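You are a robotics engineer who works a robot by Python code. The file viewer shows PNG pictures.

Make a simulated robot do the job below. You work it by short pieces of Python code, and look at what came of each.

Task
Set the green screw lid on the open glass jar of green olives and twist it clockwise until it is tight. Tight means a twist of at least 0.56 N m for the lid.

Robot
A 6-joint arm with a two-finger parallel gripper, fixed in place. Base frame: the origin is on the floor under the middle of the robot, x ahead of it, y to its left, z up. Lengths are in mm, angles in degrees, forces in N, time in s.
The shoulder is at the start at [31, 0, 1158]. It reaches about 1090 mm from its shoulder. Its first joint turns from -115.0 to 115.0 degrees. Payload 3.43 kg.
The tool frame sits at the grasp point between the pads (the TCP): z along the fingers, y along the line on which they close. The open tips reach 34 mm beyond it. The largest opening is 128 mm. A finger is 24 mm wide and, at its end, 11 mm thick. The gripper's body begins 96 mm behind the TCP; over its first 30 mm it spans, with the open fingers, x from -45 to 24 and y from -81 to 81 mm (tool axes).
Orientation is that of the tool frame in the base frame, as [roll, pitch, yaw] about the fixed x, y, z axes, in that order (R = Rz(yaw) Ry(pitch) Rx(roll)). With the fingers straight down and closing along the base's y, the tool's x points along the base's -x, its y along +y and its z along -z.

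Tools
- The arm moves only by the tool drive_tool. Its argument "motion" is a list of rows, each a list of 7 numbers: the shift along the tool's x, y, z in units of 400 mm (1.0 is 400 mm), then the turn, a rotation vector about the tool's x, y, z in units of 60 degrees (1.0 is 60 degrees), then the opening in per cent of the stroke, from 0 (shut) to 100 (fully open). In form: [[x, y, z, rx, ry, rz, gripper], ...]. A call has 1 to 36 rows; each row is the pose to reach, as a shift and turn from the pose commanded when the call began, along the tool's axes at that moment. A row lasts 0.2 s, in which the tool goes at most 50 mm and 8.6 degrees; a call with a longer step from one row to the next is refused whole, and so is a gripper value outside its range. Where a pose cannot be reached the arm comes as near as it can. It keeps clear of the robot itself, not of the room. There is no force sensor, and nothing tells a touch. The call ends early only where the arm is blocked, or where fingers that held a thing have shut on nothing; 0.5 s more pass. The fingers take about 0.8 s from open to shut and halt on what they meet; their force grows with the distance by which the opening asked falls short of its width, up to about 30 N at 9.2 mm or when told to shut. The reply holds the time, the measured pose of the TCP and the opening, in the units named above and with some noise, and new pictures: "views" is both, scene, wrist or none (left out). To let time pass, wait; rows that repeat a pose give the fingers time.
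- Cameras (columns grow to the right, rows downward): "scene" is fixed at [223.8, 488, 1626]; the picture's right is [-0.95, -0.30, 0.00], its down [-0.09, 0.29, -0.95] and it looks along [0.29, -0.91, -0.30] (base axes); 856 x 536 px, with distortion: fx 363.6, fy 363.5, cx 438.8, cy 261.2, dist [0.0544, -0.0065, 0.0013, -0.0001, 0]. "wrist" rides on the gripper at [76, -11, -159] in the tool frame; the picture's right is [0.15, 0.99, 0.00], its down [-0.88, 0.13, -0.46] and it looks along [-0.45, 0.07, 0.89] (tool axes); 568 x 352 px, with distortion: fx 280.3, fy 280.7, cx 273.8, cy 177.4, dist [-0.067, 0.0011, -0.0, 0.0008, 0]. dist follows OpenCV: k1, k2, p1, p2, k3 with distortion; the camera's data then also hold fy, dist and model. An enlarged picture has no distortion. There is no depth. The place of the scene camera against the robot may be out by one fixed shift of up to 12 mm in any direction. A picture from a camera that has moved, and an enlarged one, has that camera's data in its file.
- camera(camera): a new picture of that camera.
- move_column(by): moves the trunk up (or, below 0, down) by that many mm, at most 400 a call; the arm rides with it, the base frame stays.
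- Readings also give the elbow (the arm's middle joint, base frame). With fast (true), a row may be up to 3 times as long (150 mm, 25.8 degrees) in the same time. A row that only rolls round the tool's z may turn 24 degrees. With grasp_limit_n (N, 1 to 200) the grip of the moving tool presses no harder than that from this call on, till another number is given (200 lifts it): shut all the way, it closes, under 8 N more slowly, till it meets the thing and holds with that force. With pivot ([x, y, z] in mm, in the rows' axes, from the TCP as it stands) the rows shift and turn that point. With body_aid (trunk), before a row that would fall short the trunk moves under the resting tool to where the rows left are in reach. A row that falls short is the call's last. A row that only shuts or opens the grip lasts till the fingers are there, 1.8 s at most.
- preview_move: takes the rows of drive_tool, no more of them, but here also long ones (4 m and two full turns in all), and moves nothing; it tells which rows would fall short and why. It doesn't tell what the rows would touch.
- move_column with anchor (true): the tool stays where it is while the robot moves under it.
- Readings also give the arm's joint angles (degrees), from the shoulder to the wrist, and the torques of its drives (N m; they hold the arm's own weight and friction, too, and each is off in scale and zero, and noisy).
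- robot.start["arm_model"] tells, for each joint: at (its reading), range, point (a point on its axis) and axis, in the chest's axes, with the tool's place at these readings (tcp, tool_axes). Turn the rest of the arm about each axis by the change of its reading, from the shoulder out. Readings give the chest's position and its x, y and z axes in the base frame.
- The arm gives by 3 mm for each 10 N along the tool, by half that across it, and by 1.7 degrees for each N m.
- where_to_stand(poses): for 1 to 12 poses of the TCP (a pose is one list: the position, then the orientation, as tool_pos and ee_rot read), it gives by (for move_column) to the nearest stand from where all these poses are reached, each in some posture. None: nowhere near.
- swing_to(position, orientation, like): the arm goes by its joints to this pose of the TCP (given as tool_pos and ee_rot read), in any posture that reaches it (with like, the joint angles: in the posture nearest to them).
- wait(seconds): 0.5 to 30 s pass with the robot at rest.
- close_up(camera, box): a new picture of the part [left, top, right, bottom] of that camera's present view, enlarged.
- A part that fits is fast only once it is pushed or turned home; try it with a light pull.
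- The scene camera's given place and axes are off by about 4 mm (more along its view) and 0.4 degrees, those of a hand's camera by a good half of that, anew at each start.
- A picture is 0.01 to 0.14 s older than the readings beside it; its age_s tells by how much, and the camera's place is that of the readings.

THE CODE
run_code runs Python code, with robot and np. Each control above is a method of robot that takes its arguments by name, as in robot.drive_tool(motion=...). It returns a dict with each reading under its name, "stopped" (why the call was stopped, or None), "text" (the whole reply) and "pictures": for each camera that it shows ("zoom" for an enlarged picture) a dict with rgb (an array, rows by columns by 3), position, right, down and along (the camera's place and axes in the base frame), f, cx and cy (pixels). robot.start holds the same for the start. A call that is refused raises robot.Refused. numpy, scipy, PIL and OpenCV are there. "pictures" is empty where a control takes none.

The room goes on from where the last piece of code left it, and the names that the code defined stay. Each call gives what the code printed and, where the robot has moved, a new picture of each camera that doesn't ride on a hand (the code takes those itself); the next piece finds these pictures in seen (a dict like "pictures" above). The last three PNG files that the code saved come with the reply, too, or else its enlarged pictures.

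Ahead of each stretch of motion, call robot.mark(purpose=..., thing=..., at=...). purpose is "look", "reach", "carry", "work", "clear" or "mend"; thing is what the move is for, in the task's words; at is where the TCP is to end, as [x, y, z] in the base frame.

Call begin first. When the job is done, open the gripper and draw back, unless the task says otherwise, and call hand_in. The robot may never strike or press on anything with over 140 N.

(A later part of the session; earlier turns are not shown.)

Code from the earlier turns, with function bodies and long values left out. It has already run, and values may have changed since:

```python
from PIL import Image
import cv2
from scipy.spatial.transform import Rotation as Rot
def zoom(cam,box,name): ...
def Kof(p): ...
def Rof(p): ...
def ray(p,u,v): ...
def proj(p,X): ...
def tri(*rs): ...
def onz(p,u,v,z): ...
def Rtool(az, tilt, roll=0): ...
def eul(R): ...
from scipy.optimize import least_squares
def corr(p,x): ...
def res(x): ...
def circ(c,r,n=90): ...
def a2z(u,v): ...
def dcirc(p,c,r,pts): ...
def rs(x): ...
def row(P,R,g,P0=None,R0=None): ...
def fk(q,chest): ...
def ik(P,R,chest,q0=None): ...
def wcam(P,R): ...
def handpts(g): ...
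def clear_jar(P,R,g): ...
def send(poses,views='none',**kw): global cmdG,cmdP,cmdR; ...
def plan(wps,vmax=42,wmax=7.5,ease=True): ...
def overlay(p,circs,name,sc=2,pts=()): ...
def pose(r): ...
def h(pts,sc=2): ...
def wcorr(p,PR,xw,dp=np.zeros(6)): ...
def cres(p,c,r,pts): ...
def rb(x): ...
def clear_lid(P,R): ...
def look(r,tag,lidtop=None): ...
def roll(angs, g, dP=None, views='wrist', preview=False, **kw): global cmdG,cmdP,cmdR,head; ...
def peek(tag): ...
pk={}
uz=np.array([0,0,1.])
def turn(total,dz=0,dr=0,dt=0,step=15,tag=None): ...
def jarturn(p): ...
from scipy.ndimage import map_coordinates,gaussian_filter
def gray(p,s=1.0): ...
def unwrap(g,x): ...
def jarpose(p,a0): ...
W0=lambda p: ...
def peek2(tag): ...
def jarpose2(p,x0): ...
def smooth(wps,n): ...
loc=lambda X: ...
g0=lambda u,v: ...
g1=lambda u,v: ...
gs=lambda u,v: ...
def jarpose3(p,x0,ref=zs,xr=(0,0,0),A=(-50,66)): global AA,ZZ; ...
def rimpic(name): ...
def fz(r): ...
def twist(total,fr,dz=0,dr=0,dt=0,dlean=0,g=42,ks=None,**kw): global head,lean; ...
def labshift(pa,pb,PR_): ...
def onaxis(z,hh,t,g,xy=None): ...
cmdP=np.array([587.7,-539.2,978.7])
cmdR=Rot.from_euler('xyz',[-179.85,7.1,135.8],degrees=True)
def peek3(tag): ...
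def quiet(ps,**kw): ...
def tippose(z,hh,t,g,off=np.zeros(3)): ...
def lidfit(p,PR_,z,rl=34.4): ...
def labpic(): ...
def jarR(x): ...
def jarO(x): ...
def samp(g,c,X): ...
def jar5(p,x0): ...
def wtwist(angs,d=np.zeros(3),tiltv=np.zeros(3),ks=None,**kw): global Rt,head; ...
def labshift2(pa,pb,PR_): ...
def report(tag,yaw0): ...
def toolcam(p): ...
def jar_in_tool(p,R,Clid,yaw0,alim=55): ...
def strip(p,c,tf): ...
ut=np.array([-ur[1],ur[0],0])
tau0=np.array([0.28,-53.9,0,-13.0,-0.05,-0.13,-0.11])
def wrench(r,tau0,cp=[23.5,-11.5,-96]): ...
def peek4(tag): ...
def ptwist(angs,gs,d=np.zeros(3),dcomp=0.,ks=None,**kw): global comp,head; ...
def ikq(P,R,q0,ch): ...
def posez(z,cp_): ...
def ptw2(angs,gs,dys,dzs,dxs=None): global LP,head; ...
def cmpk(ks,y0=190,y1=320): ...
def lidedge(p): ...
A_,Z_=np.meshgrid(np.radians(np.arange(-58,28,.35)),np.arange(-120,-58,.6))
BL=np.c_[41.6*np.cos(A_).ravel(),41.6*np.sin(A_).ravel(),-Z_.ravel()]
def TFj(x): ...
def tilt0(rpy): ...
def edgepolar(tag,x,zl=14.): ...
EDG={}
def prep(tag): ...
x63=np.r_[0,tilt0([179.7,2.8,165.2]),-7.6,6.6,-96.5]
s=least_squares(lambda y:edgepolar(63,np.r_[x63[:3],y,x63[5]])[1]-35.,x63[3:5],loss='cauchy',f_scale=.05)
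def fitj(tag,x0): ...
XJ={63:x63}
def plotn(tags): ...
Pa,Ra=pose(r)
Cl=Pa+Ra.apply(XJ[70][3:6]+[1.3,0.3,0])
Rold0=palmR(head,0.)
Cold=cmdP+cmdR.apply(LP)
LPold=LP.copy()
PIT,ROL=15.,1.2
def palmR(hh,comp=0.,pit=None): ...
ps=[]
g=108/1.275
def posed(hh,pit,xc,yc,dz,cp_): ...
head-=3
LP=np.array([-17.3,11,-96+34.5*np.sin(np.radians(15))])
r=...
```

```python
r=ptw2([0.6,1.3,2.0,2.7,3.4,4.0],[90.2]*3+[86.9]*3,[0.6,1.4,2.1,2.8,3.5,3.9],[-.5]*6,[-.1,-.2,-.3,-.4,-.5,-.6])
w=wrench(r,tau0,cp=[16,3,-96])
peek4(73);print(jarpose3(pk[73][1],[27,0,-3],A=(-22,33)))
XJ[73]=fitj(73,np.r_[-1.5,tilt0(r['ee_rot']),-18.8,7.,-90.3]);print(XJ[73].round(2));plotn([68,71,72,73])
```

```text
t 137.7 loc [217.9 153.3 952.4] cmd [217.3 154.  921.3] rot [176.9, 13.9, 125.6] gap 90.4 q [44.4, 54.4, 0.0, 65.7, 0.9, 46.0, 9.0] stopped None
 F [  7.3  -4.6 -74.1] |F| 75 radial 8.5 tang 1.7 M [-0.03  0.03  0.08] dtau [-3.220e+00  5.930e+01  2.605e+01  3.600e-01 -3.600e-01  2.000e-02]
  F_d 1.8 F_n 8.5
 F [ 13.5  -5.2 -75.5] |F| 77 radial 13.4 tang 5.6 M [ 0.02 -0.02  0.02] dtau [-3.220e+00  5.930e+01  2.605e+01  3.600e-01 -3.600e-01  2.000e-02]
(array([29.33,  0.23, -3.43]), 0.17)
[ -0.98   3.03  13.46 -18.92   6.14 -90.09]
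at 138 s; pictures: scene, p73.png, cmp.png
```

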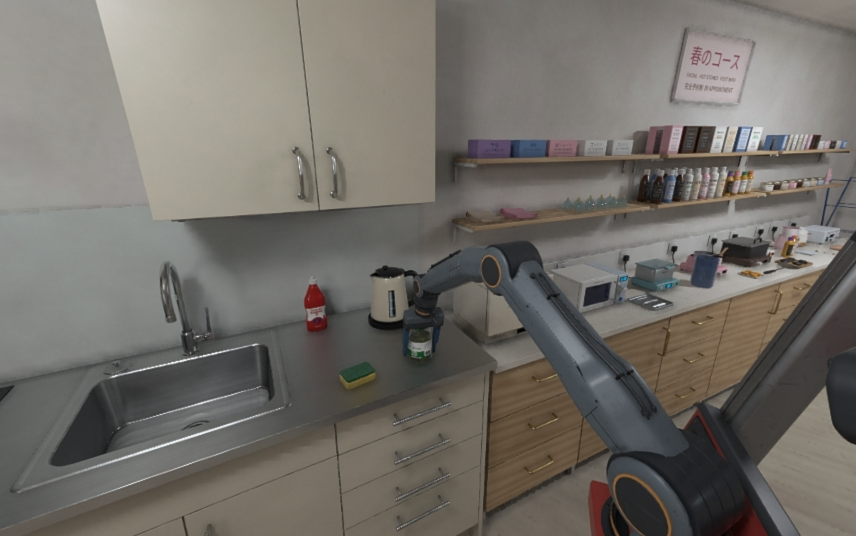

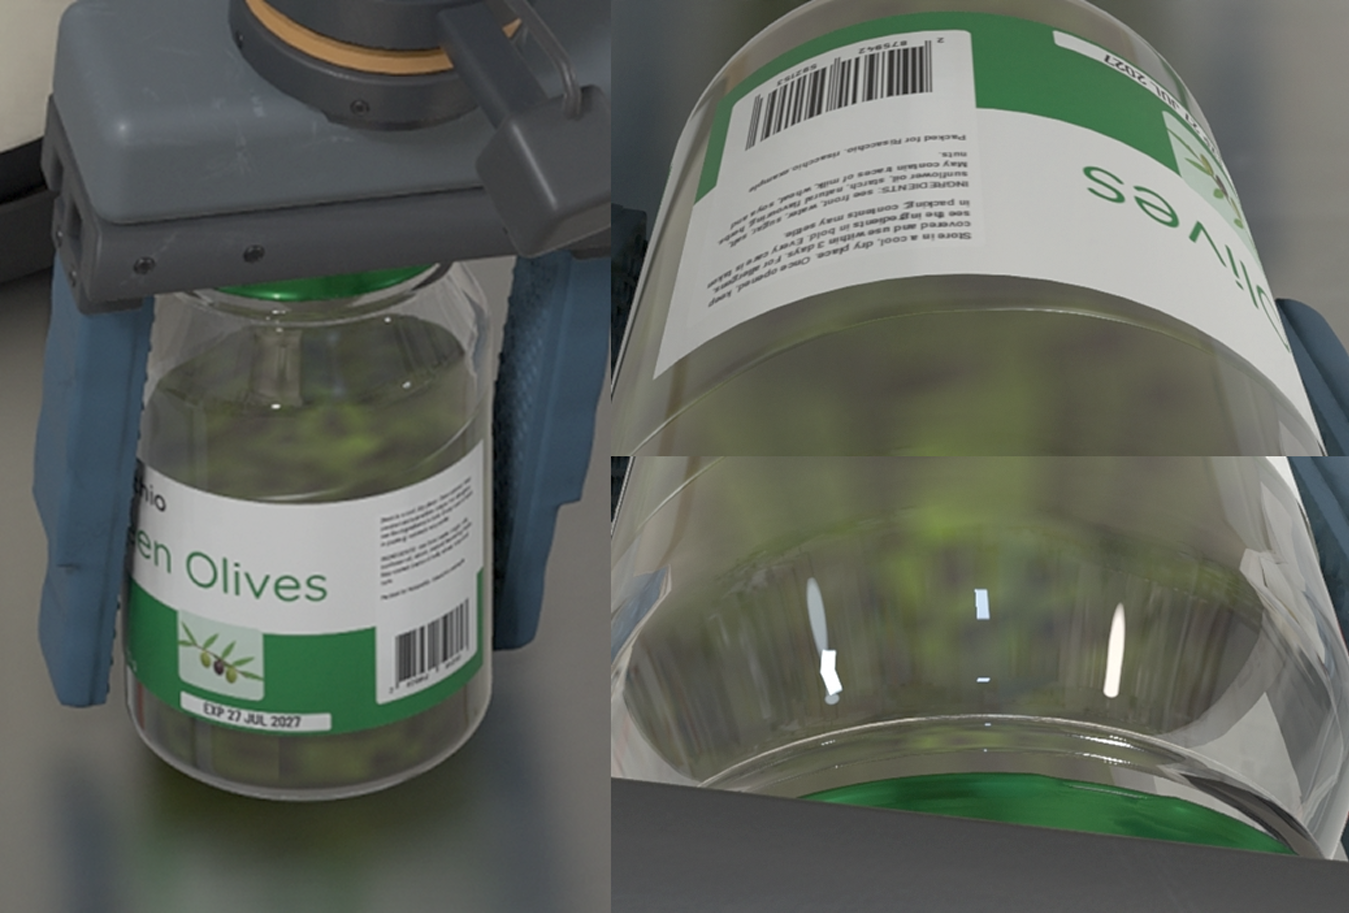

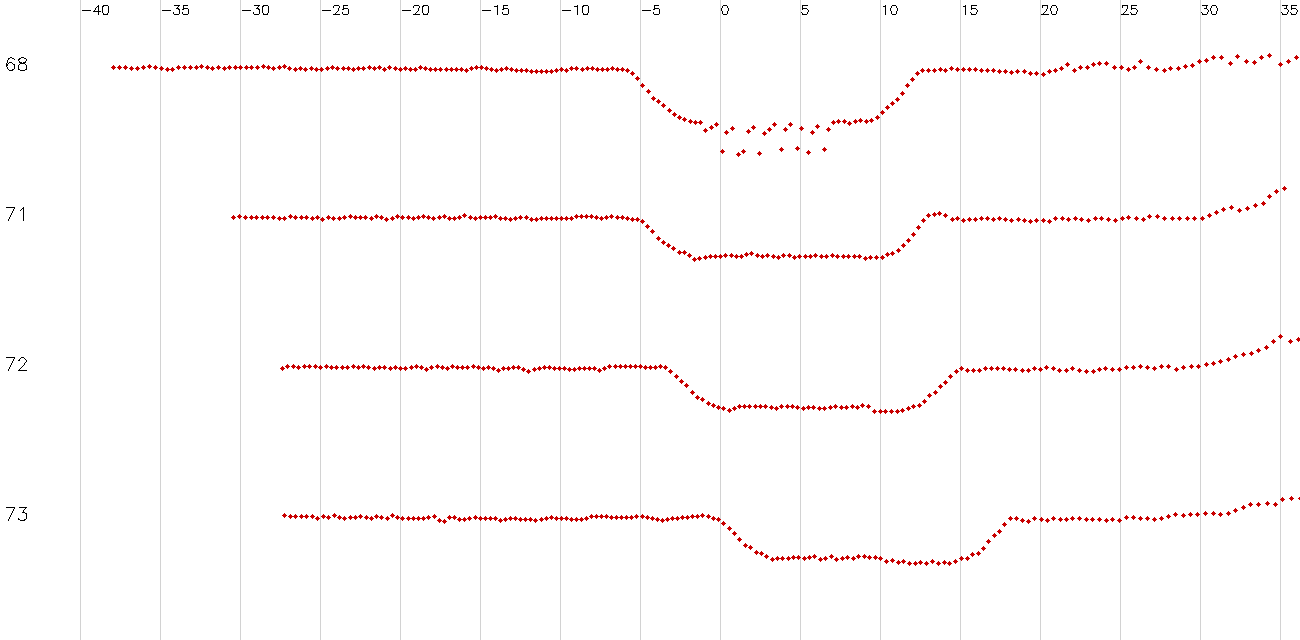

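```python
r=ptw2([0.6,1.2,1.6],[83.4]*3,[0.5,1.2,1.6],[0]*3,[0,0,0])
w=wrench(r,tau0,cp=[16,1,-96])
peek4(74);print(jarpose3(pk[74][1],[31,0,-3],A=(-22,31)))
XJ[74]=fitj(74,np.r_[-1.,tilt0(r['ee_rot']),-18.8,4.5,-90.2]);print(XJ[74].round(2));plotn([68,72,73,74])
```

```text
t 139.1 loc [219.6 153.3 953.3] cmd [218.7 154.2 921.4] rot [176.8, 13.8, 124.1] gap 88.1 q [44.2, 54.4, 0.0, 65.7, 0.4, 46.0, 11.1] stopped None
 F [  2.8  -1.2 -69.6] |F| 70 radial 2.8 tang 1.1 M [-0.06  0.06  0.  ] dtau [-4.45 58.03 26.14  0.23  0.44  0.13]
  F_d 1.1 F_n 2.8
 F [  8.7  -2.2 -73.6] |F| 74 radial 7.8 tang 4.5 M [-0.02  0.02 -0.1 ] dtau [-4.45 58.03 26.14  0.23  0.44  0.13]
(array([30.84,  0.16, -3.31]), 0.18)
[ -0.89   3.1   13.5  -19.06   4.93 -89.94]
at 139 s; pictures: scene, p74.png, cmp.png
```

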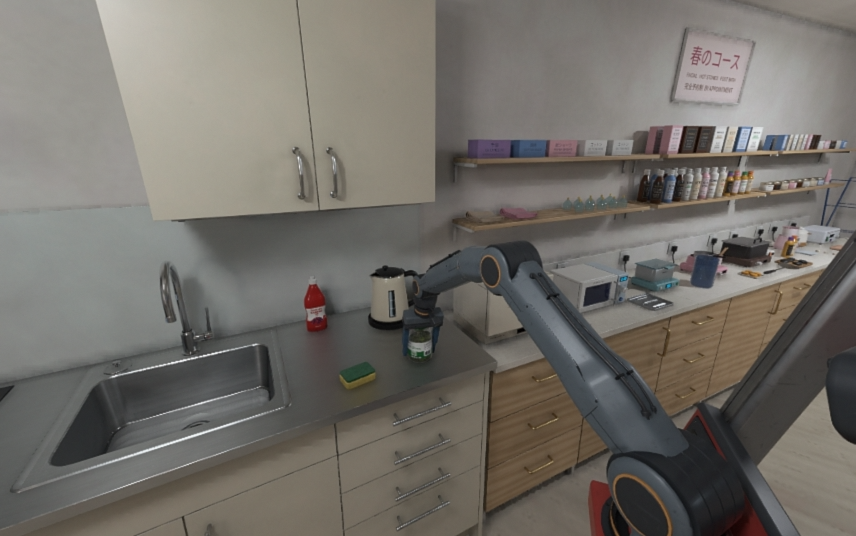

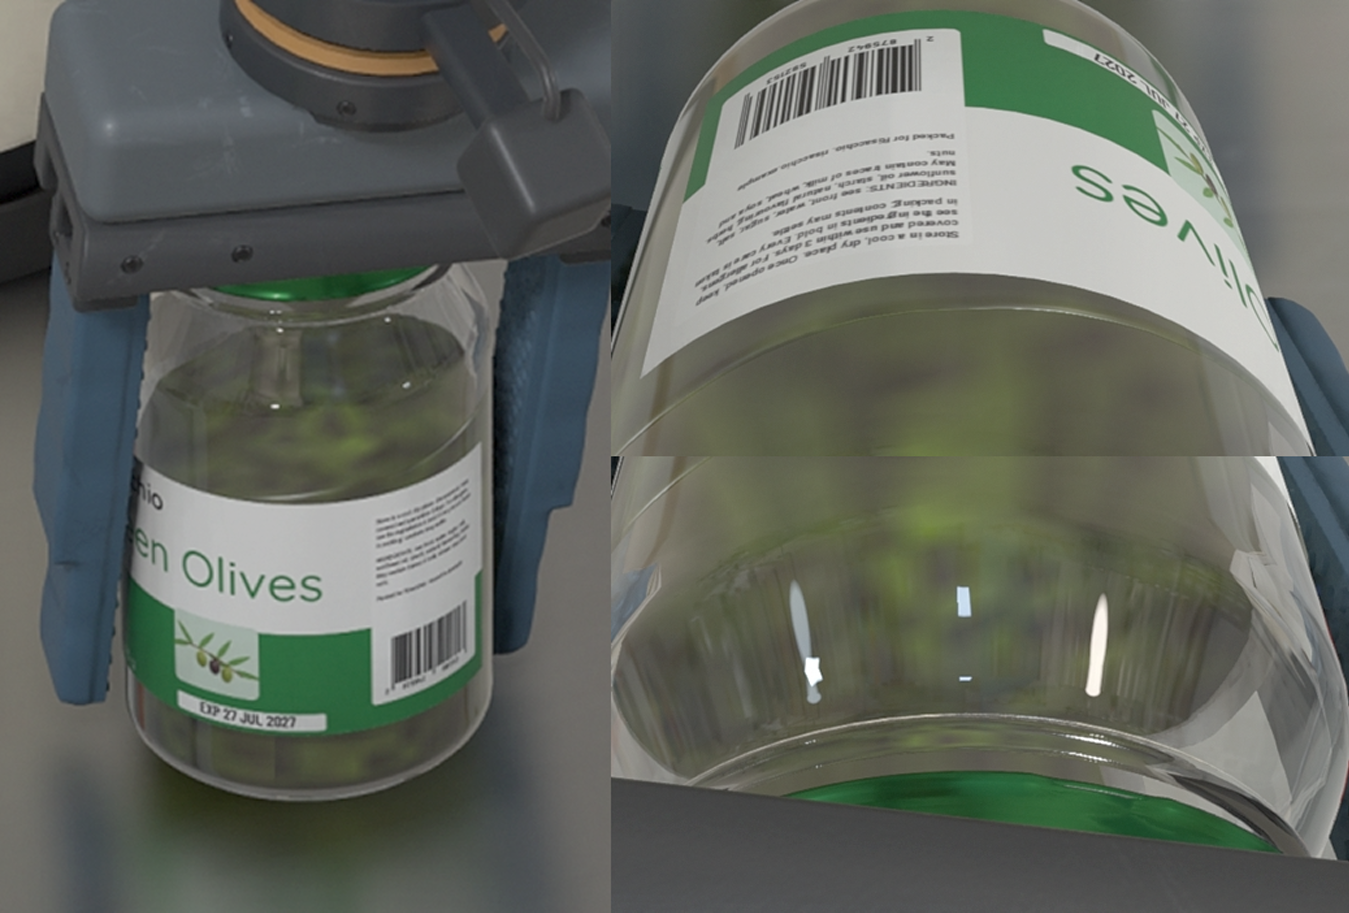

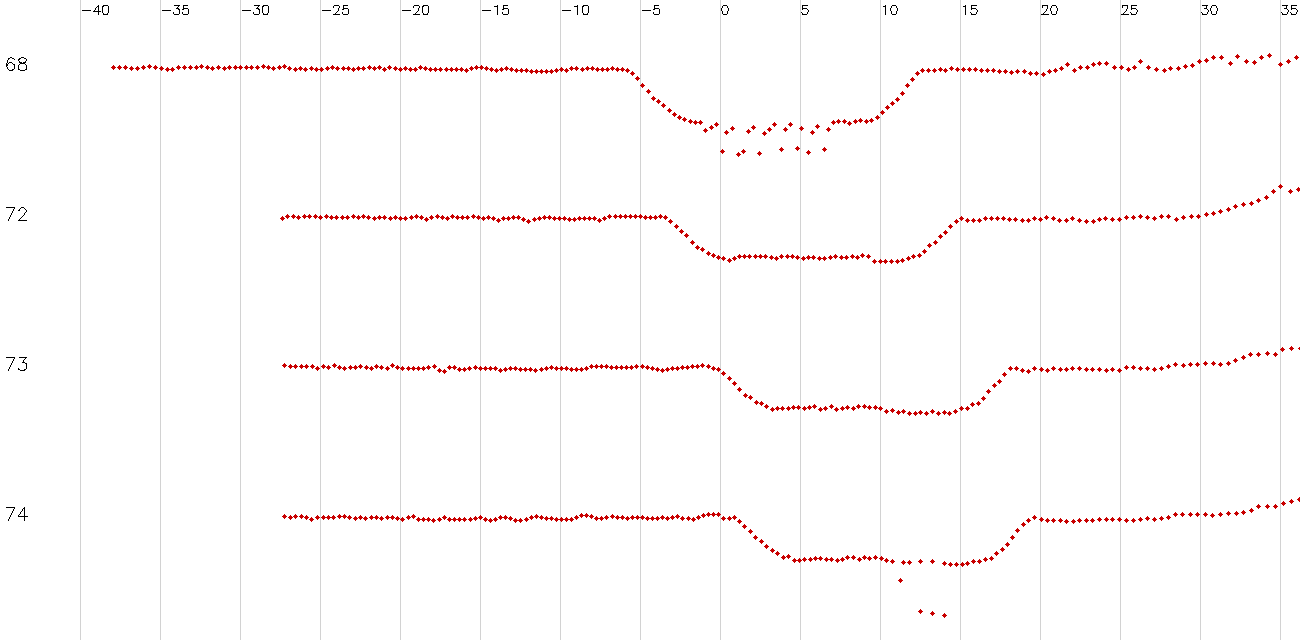

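```python
Pa,Ra=pose(r);Cl=Pa+Ra.apply(XJ[74][3:6]+[1.3,0.3,0]);Cold=cmdP+cmdR.apply(LP);LPold=LP.copy();print('lid centre',Cl.round(1),'scene',607.3+.16,-556.7-3.31,'cmd',Cold.round(1),LP)
Cl[:2]=0.5*(Cl[:2]+np.array([607.3+.16,-556.7-3.31]))
ps=[]
for k,g in ((0.2,86.5),(0.55,86.5),(0.85,86.5),(1.,70),(1.,70)):
    ROL=1.2*(1-k);R=palmR(head,0.6*(1-k));C=Cold+k*(np.r_[Cl[:2],1045.9+3.5]-Cold)
    L=LPold+k**3*(np.array([-17.3,0.5,LPold[2]])-LPold);ps.append((C-R.apply(L),R,g/1.275))
LP=L
for a in (3,10,18,26,33,36):
    R=palmR(head+a,0);ps.append((C-R.apply(LP),R,70/1.275))
head+=36
robot.mark(purpose='work',thing='glass jar of green olives',at=[float(v) for v in ps[-1][0]])
r=quiet(ps);comp=0.
peek4(75);print(jarpose3(pk[75][1],[-5,0,-3],A=(-5,55)))
XJ[75]=fitj(75,np.r_[-1.5,tilt0(r['ee_rot']),-18.8,0.5,-86.5]);print(XJ[75].round(2),tilt0(r['ee_rot']));plotn([68,74,75])
```

```text
lid centre [ 607.5 -559.3 1045. ] scene 607.4599999999999 -560.01 cmd [ 607.6 -558.1 1009.7] [-15.9          3.2        -87.07074294]
t 142.4 loc [223.1 153.8 959.6] cmd [222.2 155.  960.8] rot [-179.6, 15.4, 159.6] gap 83.6 q [45.9, 53.6, 0.0, 66.2, 8.7, 46.6, -30.7] stopped None
 F [ 3.8 -2.5  7.2] |F| 8 radial 4.4 tang 0.8 M [ 0.01 -0.01 -0.12] dtau [-0.4  -6.15 -4.33  0.19 -0.83  0.02]
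  F_d 0.9 F_n 4.4
(array([-1.28,  0.67, -4.12]), 0.07)
[  2.19   0.31  14.32 -17.92   0.73 -86.17] [np.float64(-0.3856350291119041), np.float64(15.215244755874386)]
at 142 s; pictures: scene, p75.png, cmp.png
```

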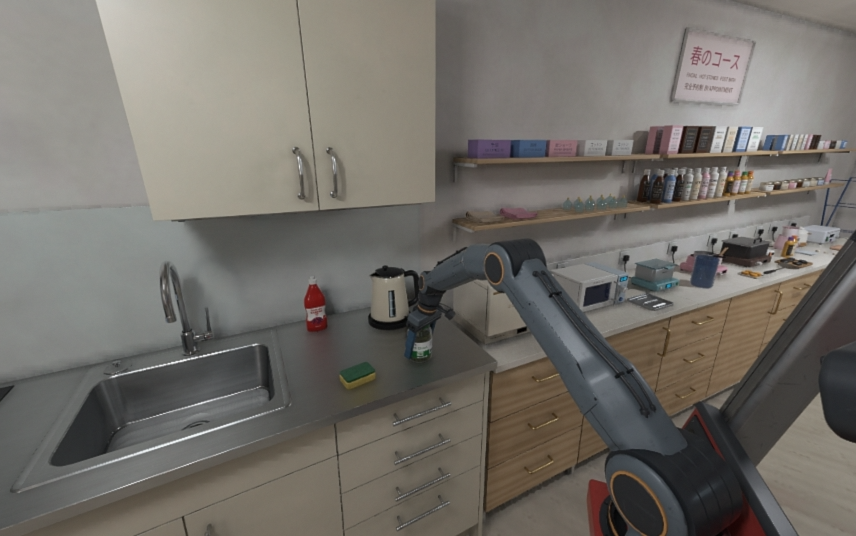

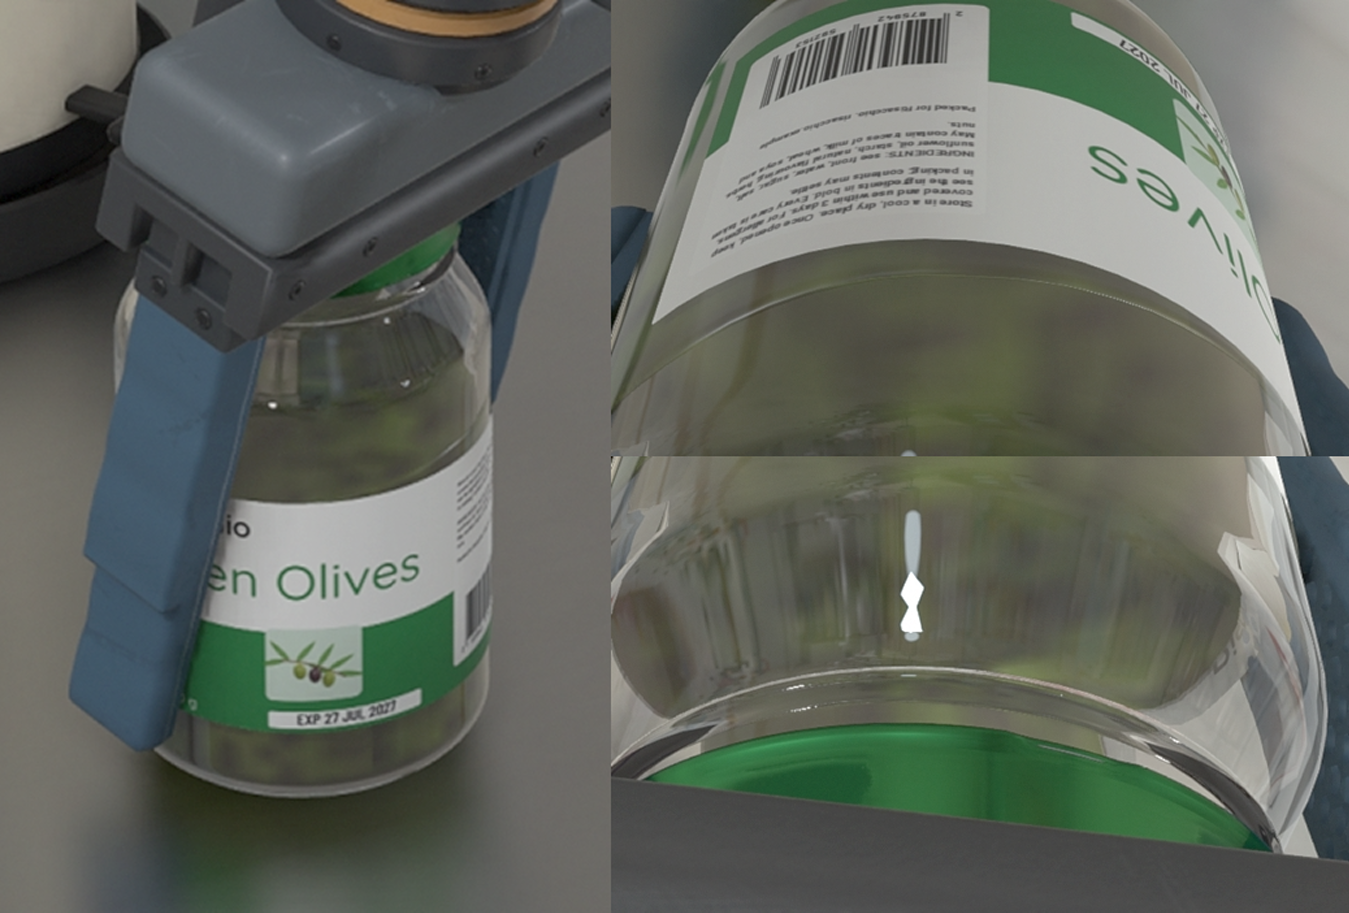

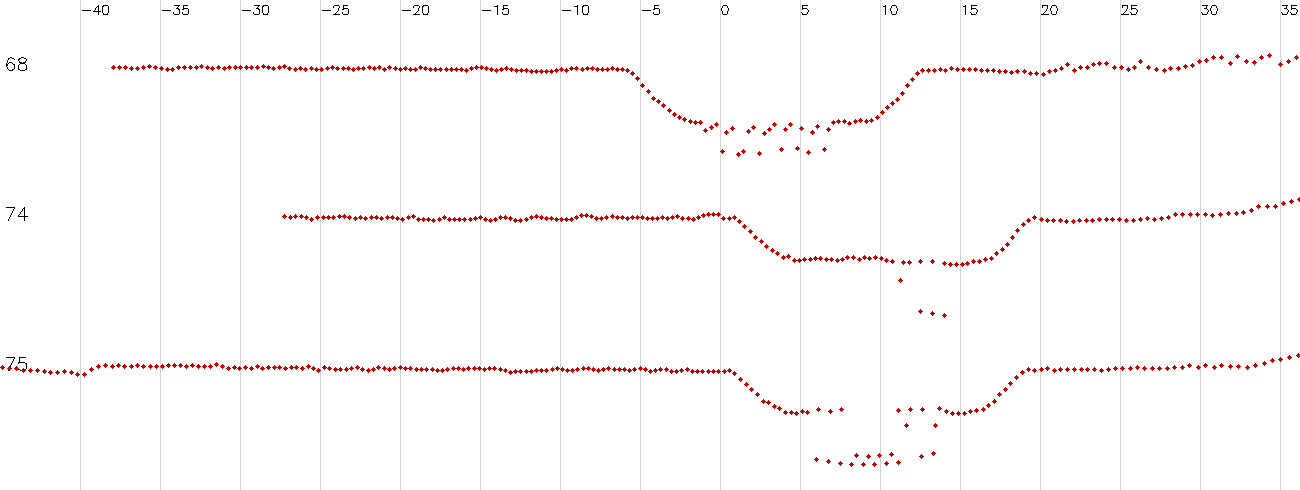

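```python
Pa,Ra=pose(r);Rj,o=TFj(XJ[75]);foot=Pa+Ra.apply(o+[1.3,0.3,0]+Rj.apply([0,0,136]));print('foot',foot.round(1),'lid',(Pa+Ra.apply(o+[1.3,.3,0])).round(1),'scene',607.3+.67,-556.7-4.12)
Cl[:2]=0.5*(foot[:2]+np.array([607.3+.5,-556.7-3.4]))
C=cmdP+cmdR.apply(LP);g=111/1.275
ps=[(cmdP-1.2*uz,cmdR,70/1.275),(cmdP-1.5*uz,cmdR,g),(cmdP-1.0*uz,cmdR,g),(cmdP+1.5*uz,cmdR,g)]
PIT=16.
for k in (0.25,0.7,1.):
    ROL=0.7*k;ps.append((*posed(head-3.3*k,15+k,-17.3,0.5+12*k,6,0),g))
head-=3.3;LP=np.array([-17.3,12.5,-96+34.5*np.sin(np.radians(16))])
for dz,cp_ in ((3,0),(-4,.05),(-14,.25),(-24,.45),(-31,.57),(-33,.6)):
    ps.append((*posed(head,16,-17.3,12.5,dz,cp_),g))
robot.mark(purpose='work',thing='green screw lid',at=[float(ps[-1][0][0]),float(ps[-1][0][1]),954.])
r=quiet(ps);comp=0.6;w=wrench(r,tau0,cp=[16,10,-96])
peek4(76);print(jarpose3(pk[76][1],[-1,0,-3],A=(-5,55)))
XJ[76]=fitj(76,np.r_[-1.3,tilt0(r['ee_rot']),-18.5,12,-89.4]);print(XJ[76].round(2));plotn([68,75,76])
```

```text
foot [ 608.5 -559.2  911.1] lid [ 606.6 -556.8 1047.1] scene 607.9699999999999 -560.82
t 145.6 loc [213.1 158.  953.3] cmd [212.6 159.8 924.7] rot [178.8, 14.2, 156.2] gap 111.8 q [46.7, 55.8, 0.0, 62.8, 8.7, 49.2, -28.0] stopped None
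 F [  2.5  -8.6 -63.2] |F| 64 radial 7.8 tang -4.5 M [-0.07  0.08 -0.09] dtau [ 7.500e-01  4.871e+01  2.324e+01 -1.180e+00 -2.600e-01  2.000e-02]
  F_d -4.4 F_n 7.8
 F [  4.2  -5.6 -64.1] |F| 65 radial 7.0 tang -1.1 M [-0.01  0.01 -0.2 ] dtau [ 7.500e-01  4.871e+01  2.324e+01 -1.180e+00 -2.600e-01  2.000e-02]
(array([-1.22,  1.02, -3.85]), 0.05)
[ -1.04   0.98  14.   -19.88  12.75 -89.42]
at 146 s; pictures: scene, p76.png, cmp.png
```

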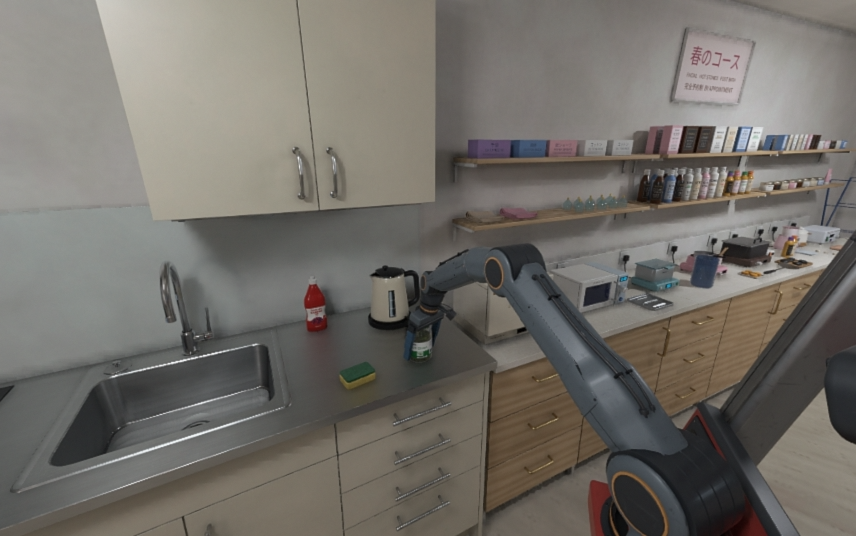

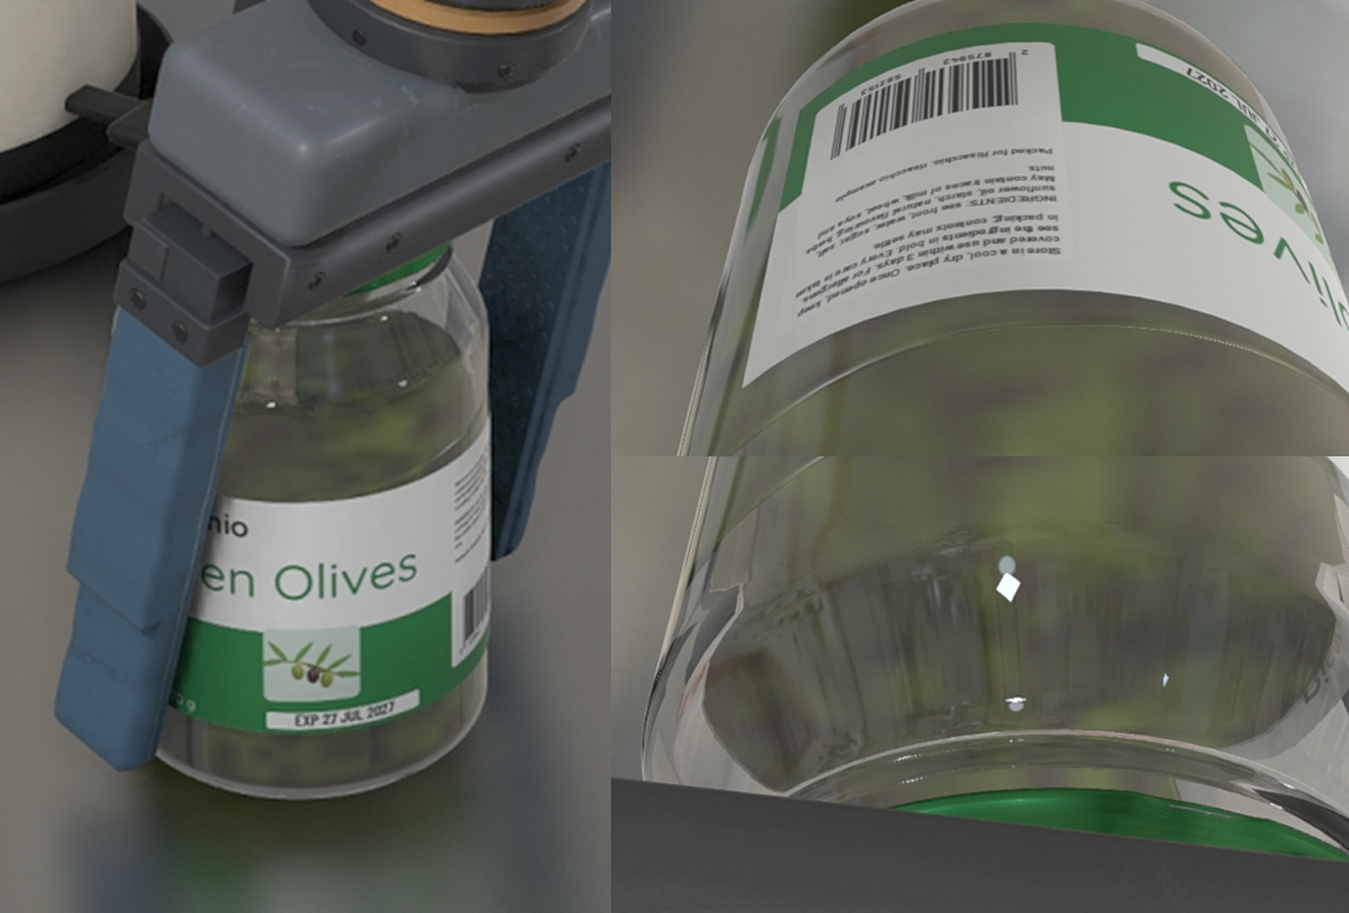

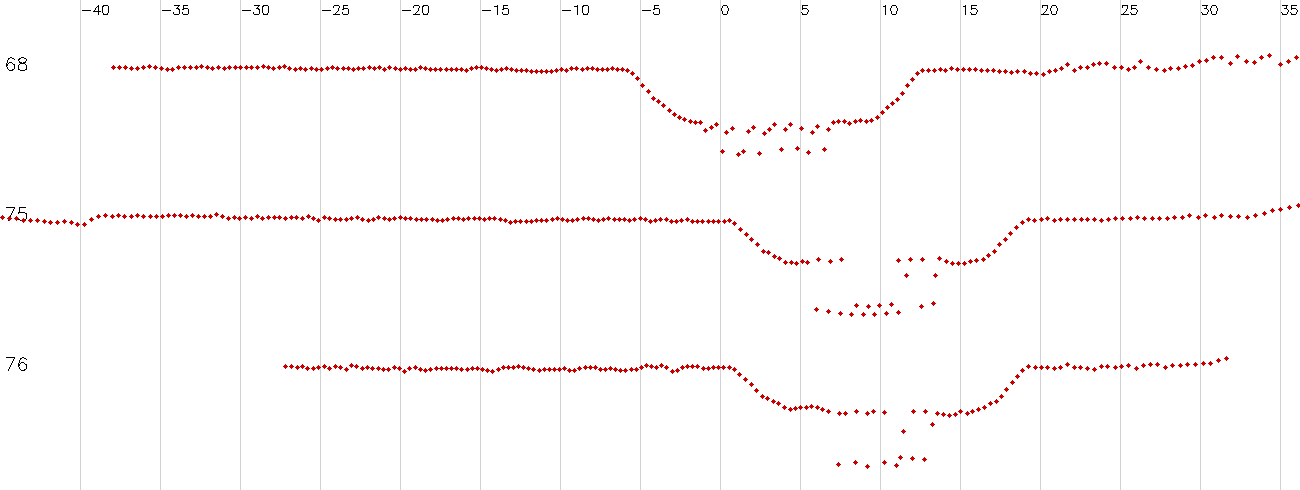

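```python
r=ptw2([0.1,0.4,1.1,1.9,2.7,3.5,4.3,5,5.7,6.4,7],[108,108]+[101]*3+[97.6]*3+[94.2]*3,[0,0.1,0.4,0.9,1.3,1.9,2.6,3.1,3.7,4.4,4.8],[-2.5]+[-3.9]*10,list(np.linspace(0,-1.,11)))
w=wrench(r,tau0,cp=[15,4,-96])
peek4(77);print(jarpose3(pk[77][1],[5,1,-4],A=(-10,50)))
XJ[77]=fitj(77,np.r_[-1.,tilt0(r['ee_rot']),-20,9.,-89.7]);print(XJ[77].round(2));plotn([68,76,77])
```

```text
t 148.7 loc [215.5 157.  952.9] cmd [216.3 158.5 921.2] rot [177.5, 14.7, 149.6] gap 98.3 q [46.5, 55.3, 0.0, 63.9, 8.7, 47.8, -21.5] stopped None
 F [  6.8  -7.5 -74.3] |F| 75 radial 10.1 tang -0.6 M [-0.08  0.09 -0.19] dtau [-5.73 56.88 26.33 -0.33 -0.38  0.18]
  F_d -0.5 F_n 10.1
 F [ 12.7  -4.9 -77.1] |F| 78 radial 12.5 tang 5.3 M [-0.02  0.02 -0.22] dtau [-5.73 56.88 26.33 -0.33 -0.38  0.18]
(array([ 6.  ,  0.42, -5.74]), 0.04)
[-5.000e-02  2.390e+00  1.448e+01 -1.999e+01  9.720e+00 -8.937e+01]
at 149 s; pictures: scene, p77.png, cmp.png
```

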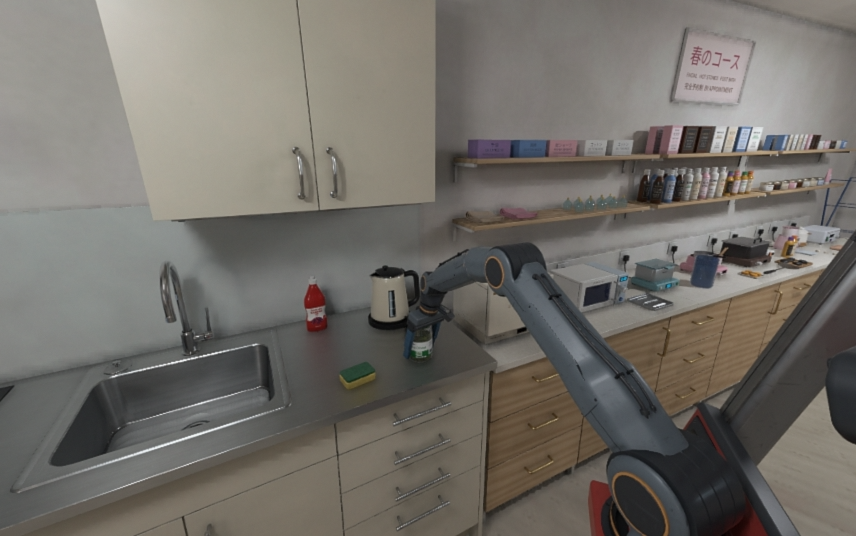

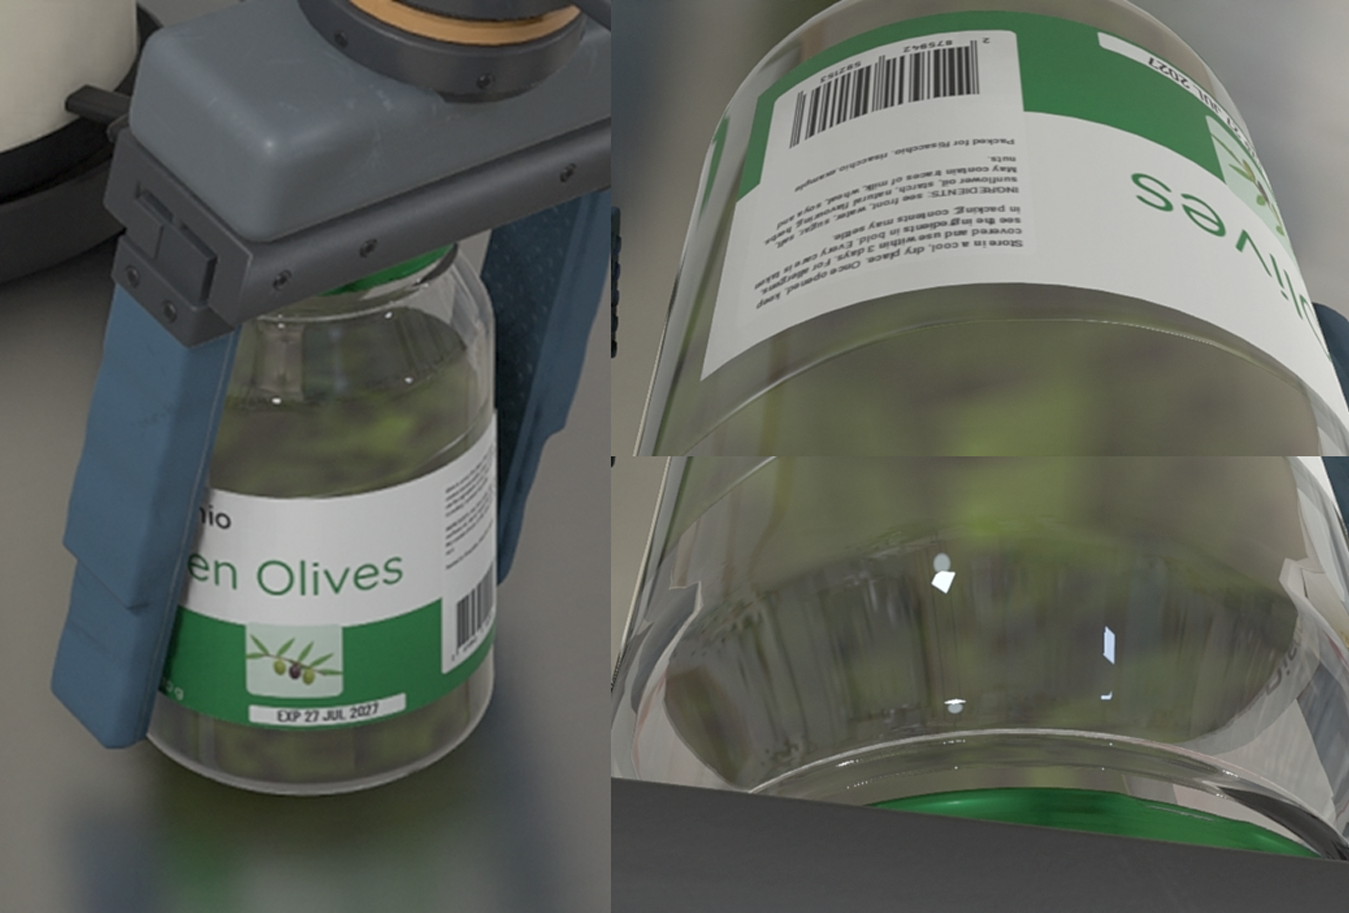

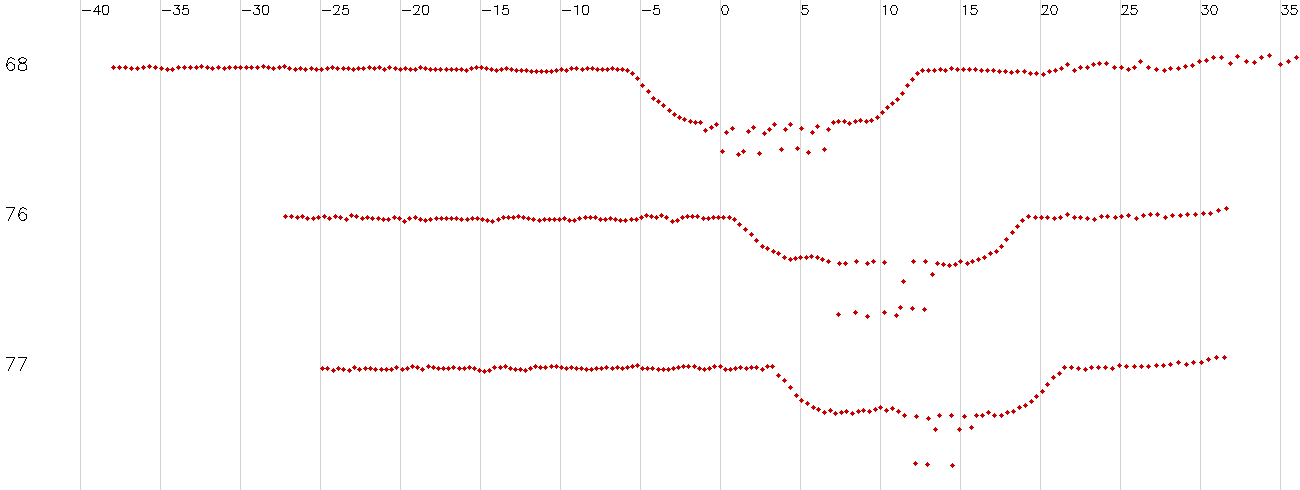

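```python
r=ptw2(list(np.linspace(.6,5.4,9)),[90.8]*3+[87.4]*3+[84.]*3,[0.5,1.3,1.9,2.4,3.2,3.8,4.3,5.0,5.4],[0.2]*9,list(np.linspace(0,-.5,9)))
w=wrench(r,tau0,cp=[15,0,-96])
peek4(78);print(jarpose3(pk[78][1],[11,0,-5],A=(-12,48)))
XJ[78]=fitj(78,np.r_[0.,tilt0(r['ee_rot']),-20,5.,-89.5]);print(XJ[78].round(2));plotn([68,76,77,78])
```

```text
t 150.8 loc [220.  155.8 953.4] cmd [220.8 157.7 921.6] rot [176.9, 15.3, 144.0] gap 89.0 q [45.9, 54.4, 0.0, 65.7, 7.9, 45.7, -15.3] stopped None
 F [  1.8  -2.9 -66.4] |F| 67 radial 3.3 tang -0.9 M [-0.08  0.09  0.06] dtau [-5.210e+00  5.601e+01  2.377e+01 -7.500e-01  6.700e-01  1.000e-02]
  F_d -0.8 F_n 3.3
 F [  6.5  -2.8 -70.8] |F| 71 radial 6.6 tang 2.5 M [-0.04  0.05 -0.04] dtau [-5.210e+00  5.601e+01  2.377e+01 -7.500e-01  6.700e-01  1.000e-02]
(array([13.42, -0.68, -4.97]), 0.06)
[  1.92   3.04  14.99 -19.79   5.36 -89.21]
at 151 s; pictures: scene, p78.png, cmp.png
```

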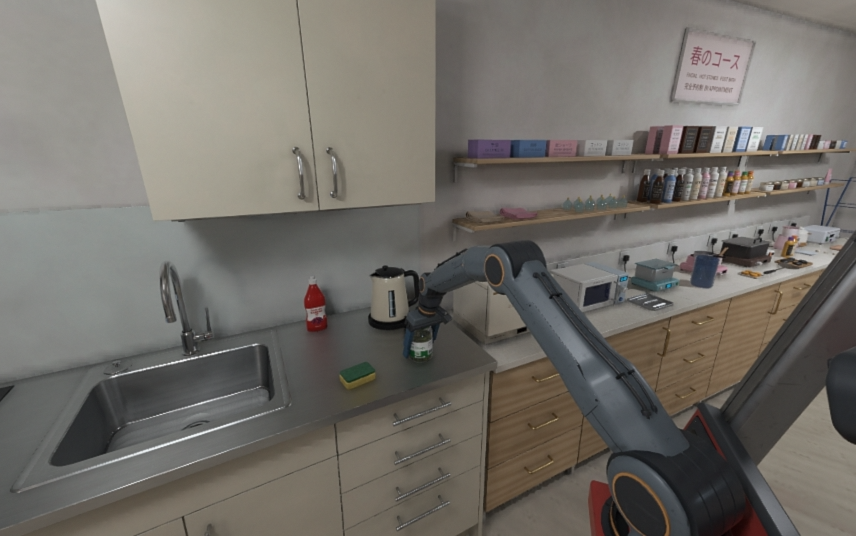

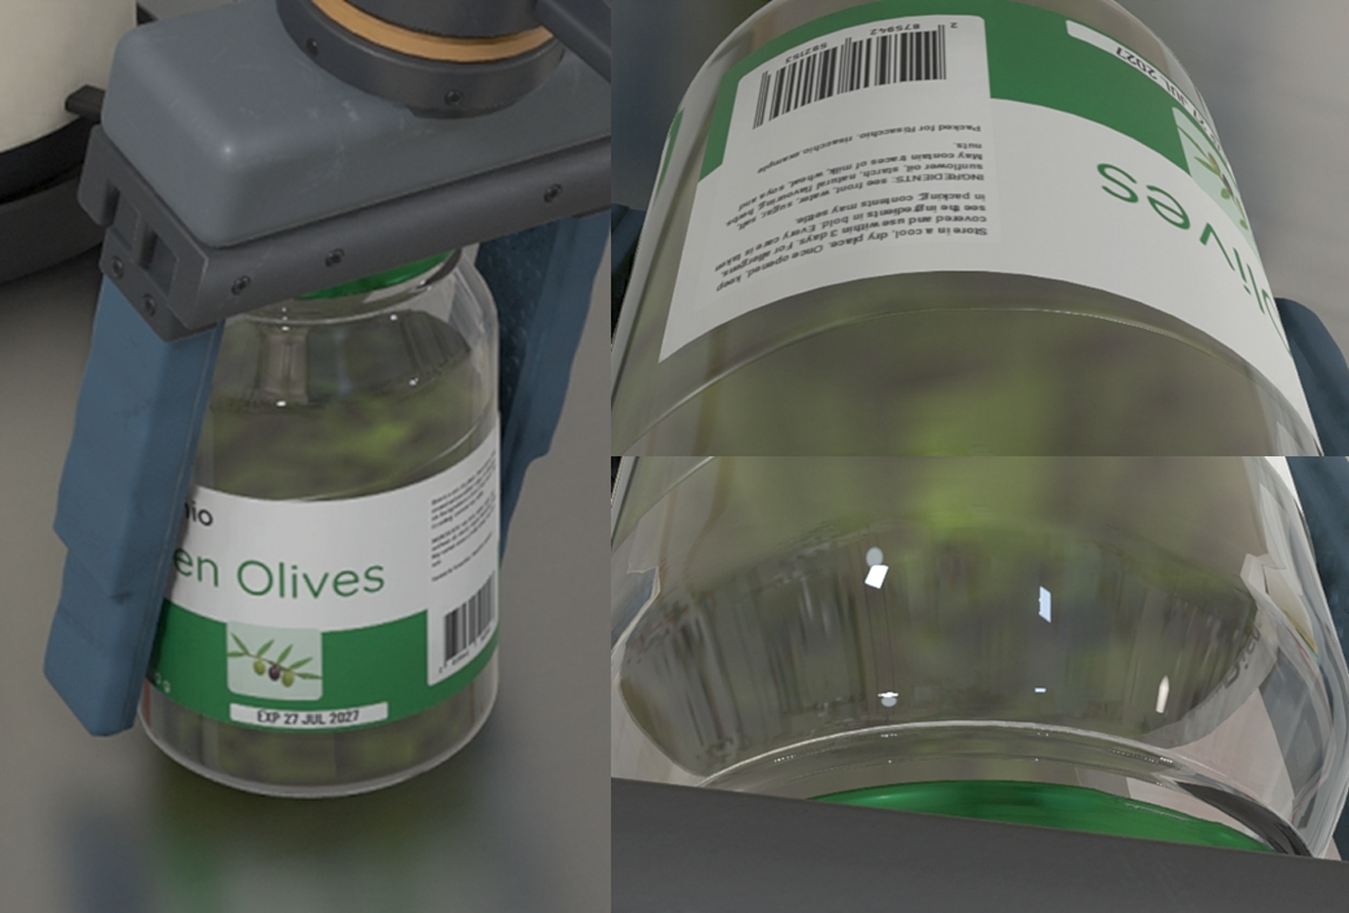

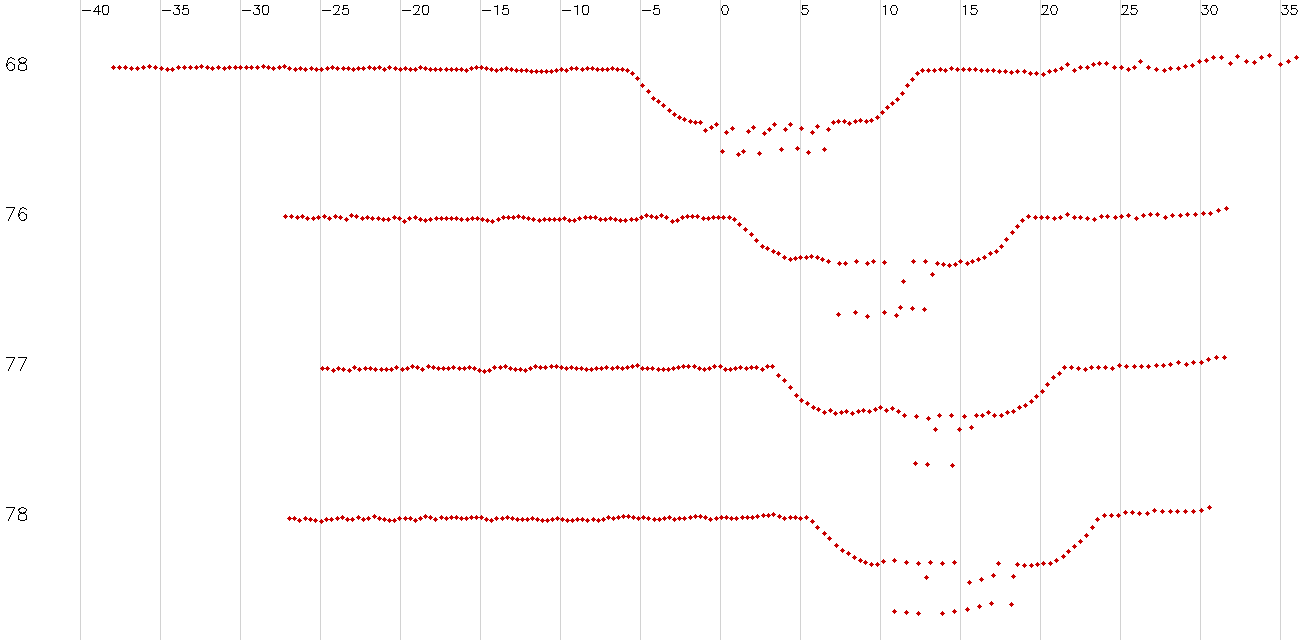

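```python
back=-np.array([np.cos(np.radians(head)),np.sin(np.radians(head)),0]);C0_=cmdP+cmdR.apply(LP);ps=[]
for dz,db,k,g in ((2,0,.05,88),(10,0,.25,100),(24,0,.6,100),(42,0,1,100),(68,4,1,100),(100,14,1,100),(134,32,1,100),(164,56,1,100),(188,84,1,100),(203,108,1,100),(210,122,1,100),(212,126,1,100)):
    R=palmR(head,0.6*(1-k));ps.append((C0_+dz*uz+db*back-R.apply(LP),R,g))
robot.mark(purpose='clear',thing='green screw lid',at=[float(v) for v in ps[-1][0]])
r=quiet(ps)
b=zoom('scene',[385,310,465,370],'f1.png');print(jarpose3(b,[13,0,-5],A=(-40,48)),jar5(b,[13,*loc(np.array([606.6,-561.7,910]))[:2],0,0]))
zoom('scene',[270,250,520,420],'f2.png')
Image.fromarray(cv2.resize(r['pictures']['wrist']['rgb'],None,fx=2,fy=2,interpolation=cv2.INTER_CUBIC)).save('f3.png')
```

```text
t 154.4 loc [ 204.6   32.  1132.6] cmd [ 202.4   34.  1133.7] rot [179.3, 16.2, 143.8] gap 127.8 q [46.6, 26.0, 0.0, 89.5, 4.8, 48.8, -13.2] stopped None
 F [ 2.6 -2.6 -4.9] |F| 6 radial 3.7 tang -0.1 M [0.03 0.01 0.02] dtau [ 0.29 14.54  0.12  0.05 -0.37 -0.06]
  F_d -0.0 F_n 3.7
(array([15.41,  0.71, -4.85]), 0.07) (array([ 1.5100e+01,  2.2046e+02,  1.5146e+02, -1.3000e-01, -1.0000e-01]), 0.09)
at 154 s; pictures: scene, f1.png, f2.png, f3.png
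```

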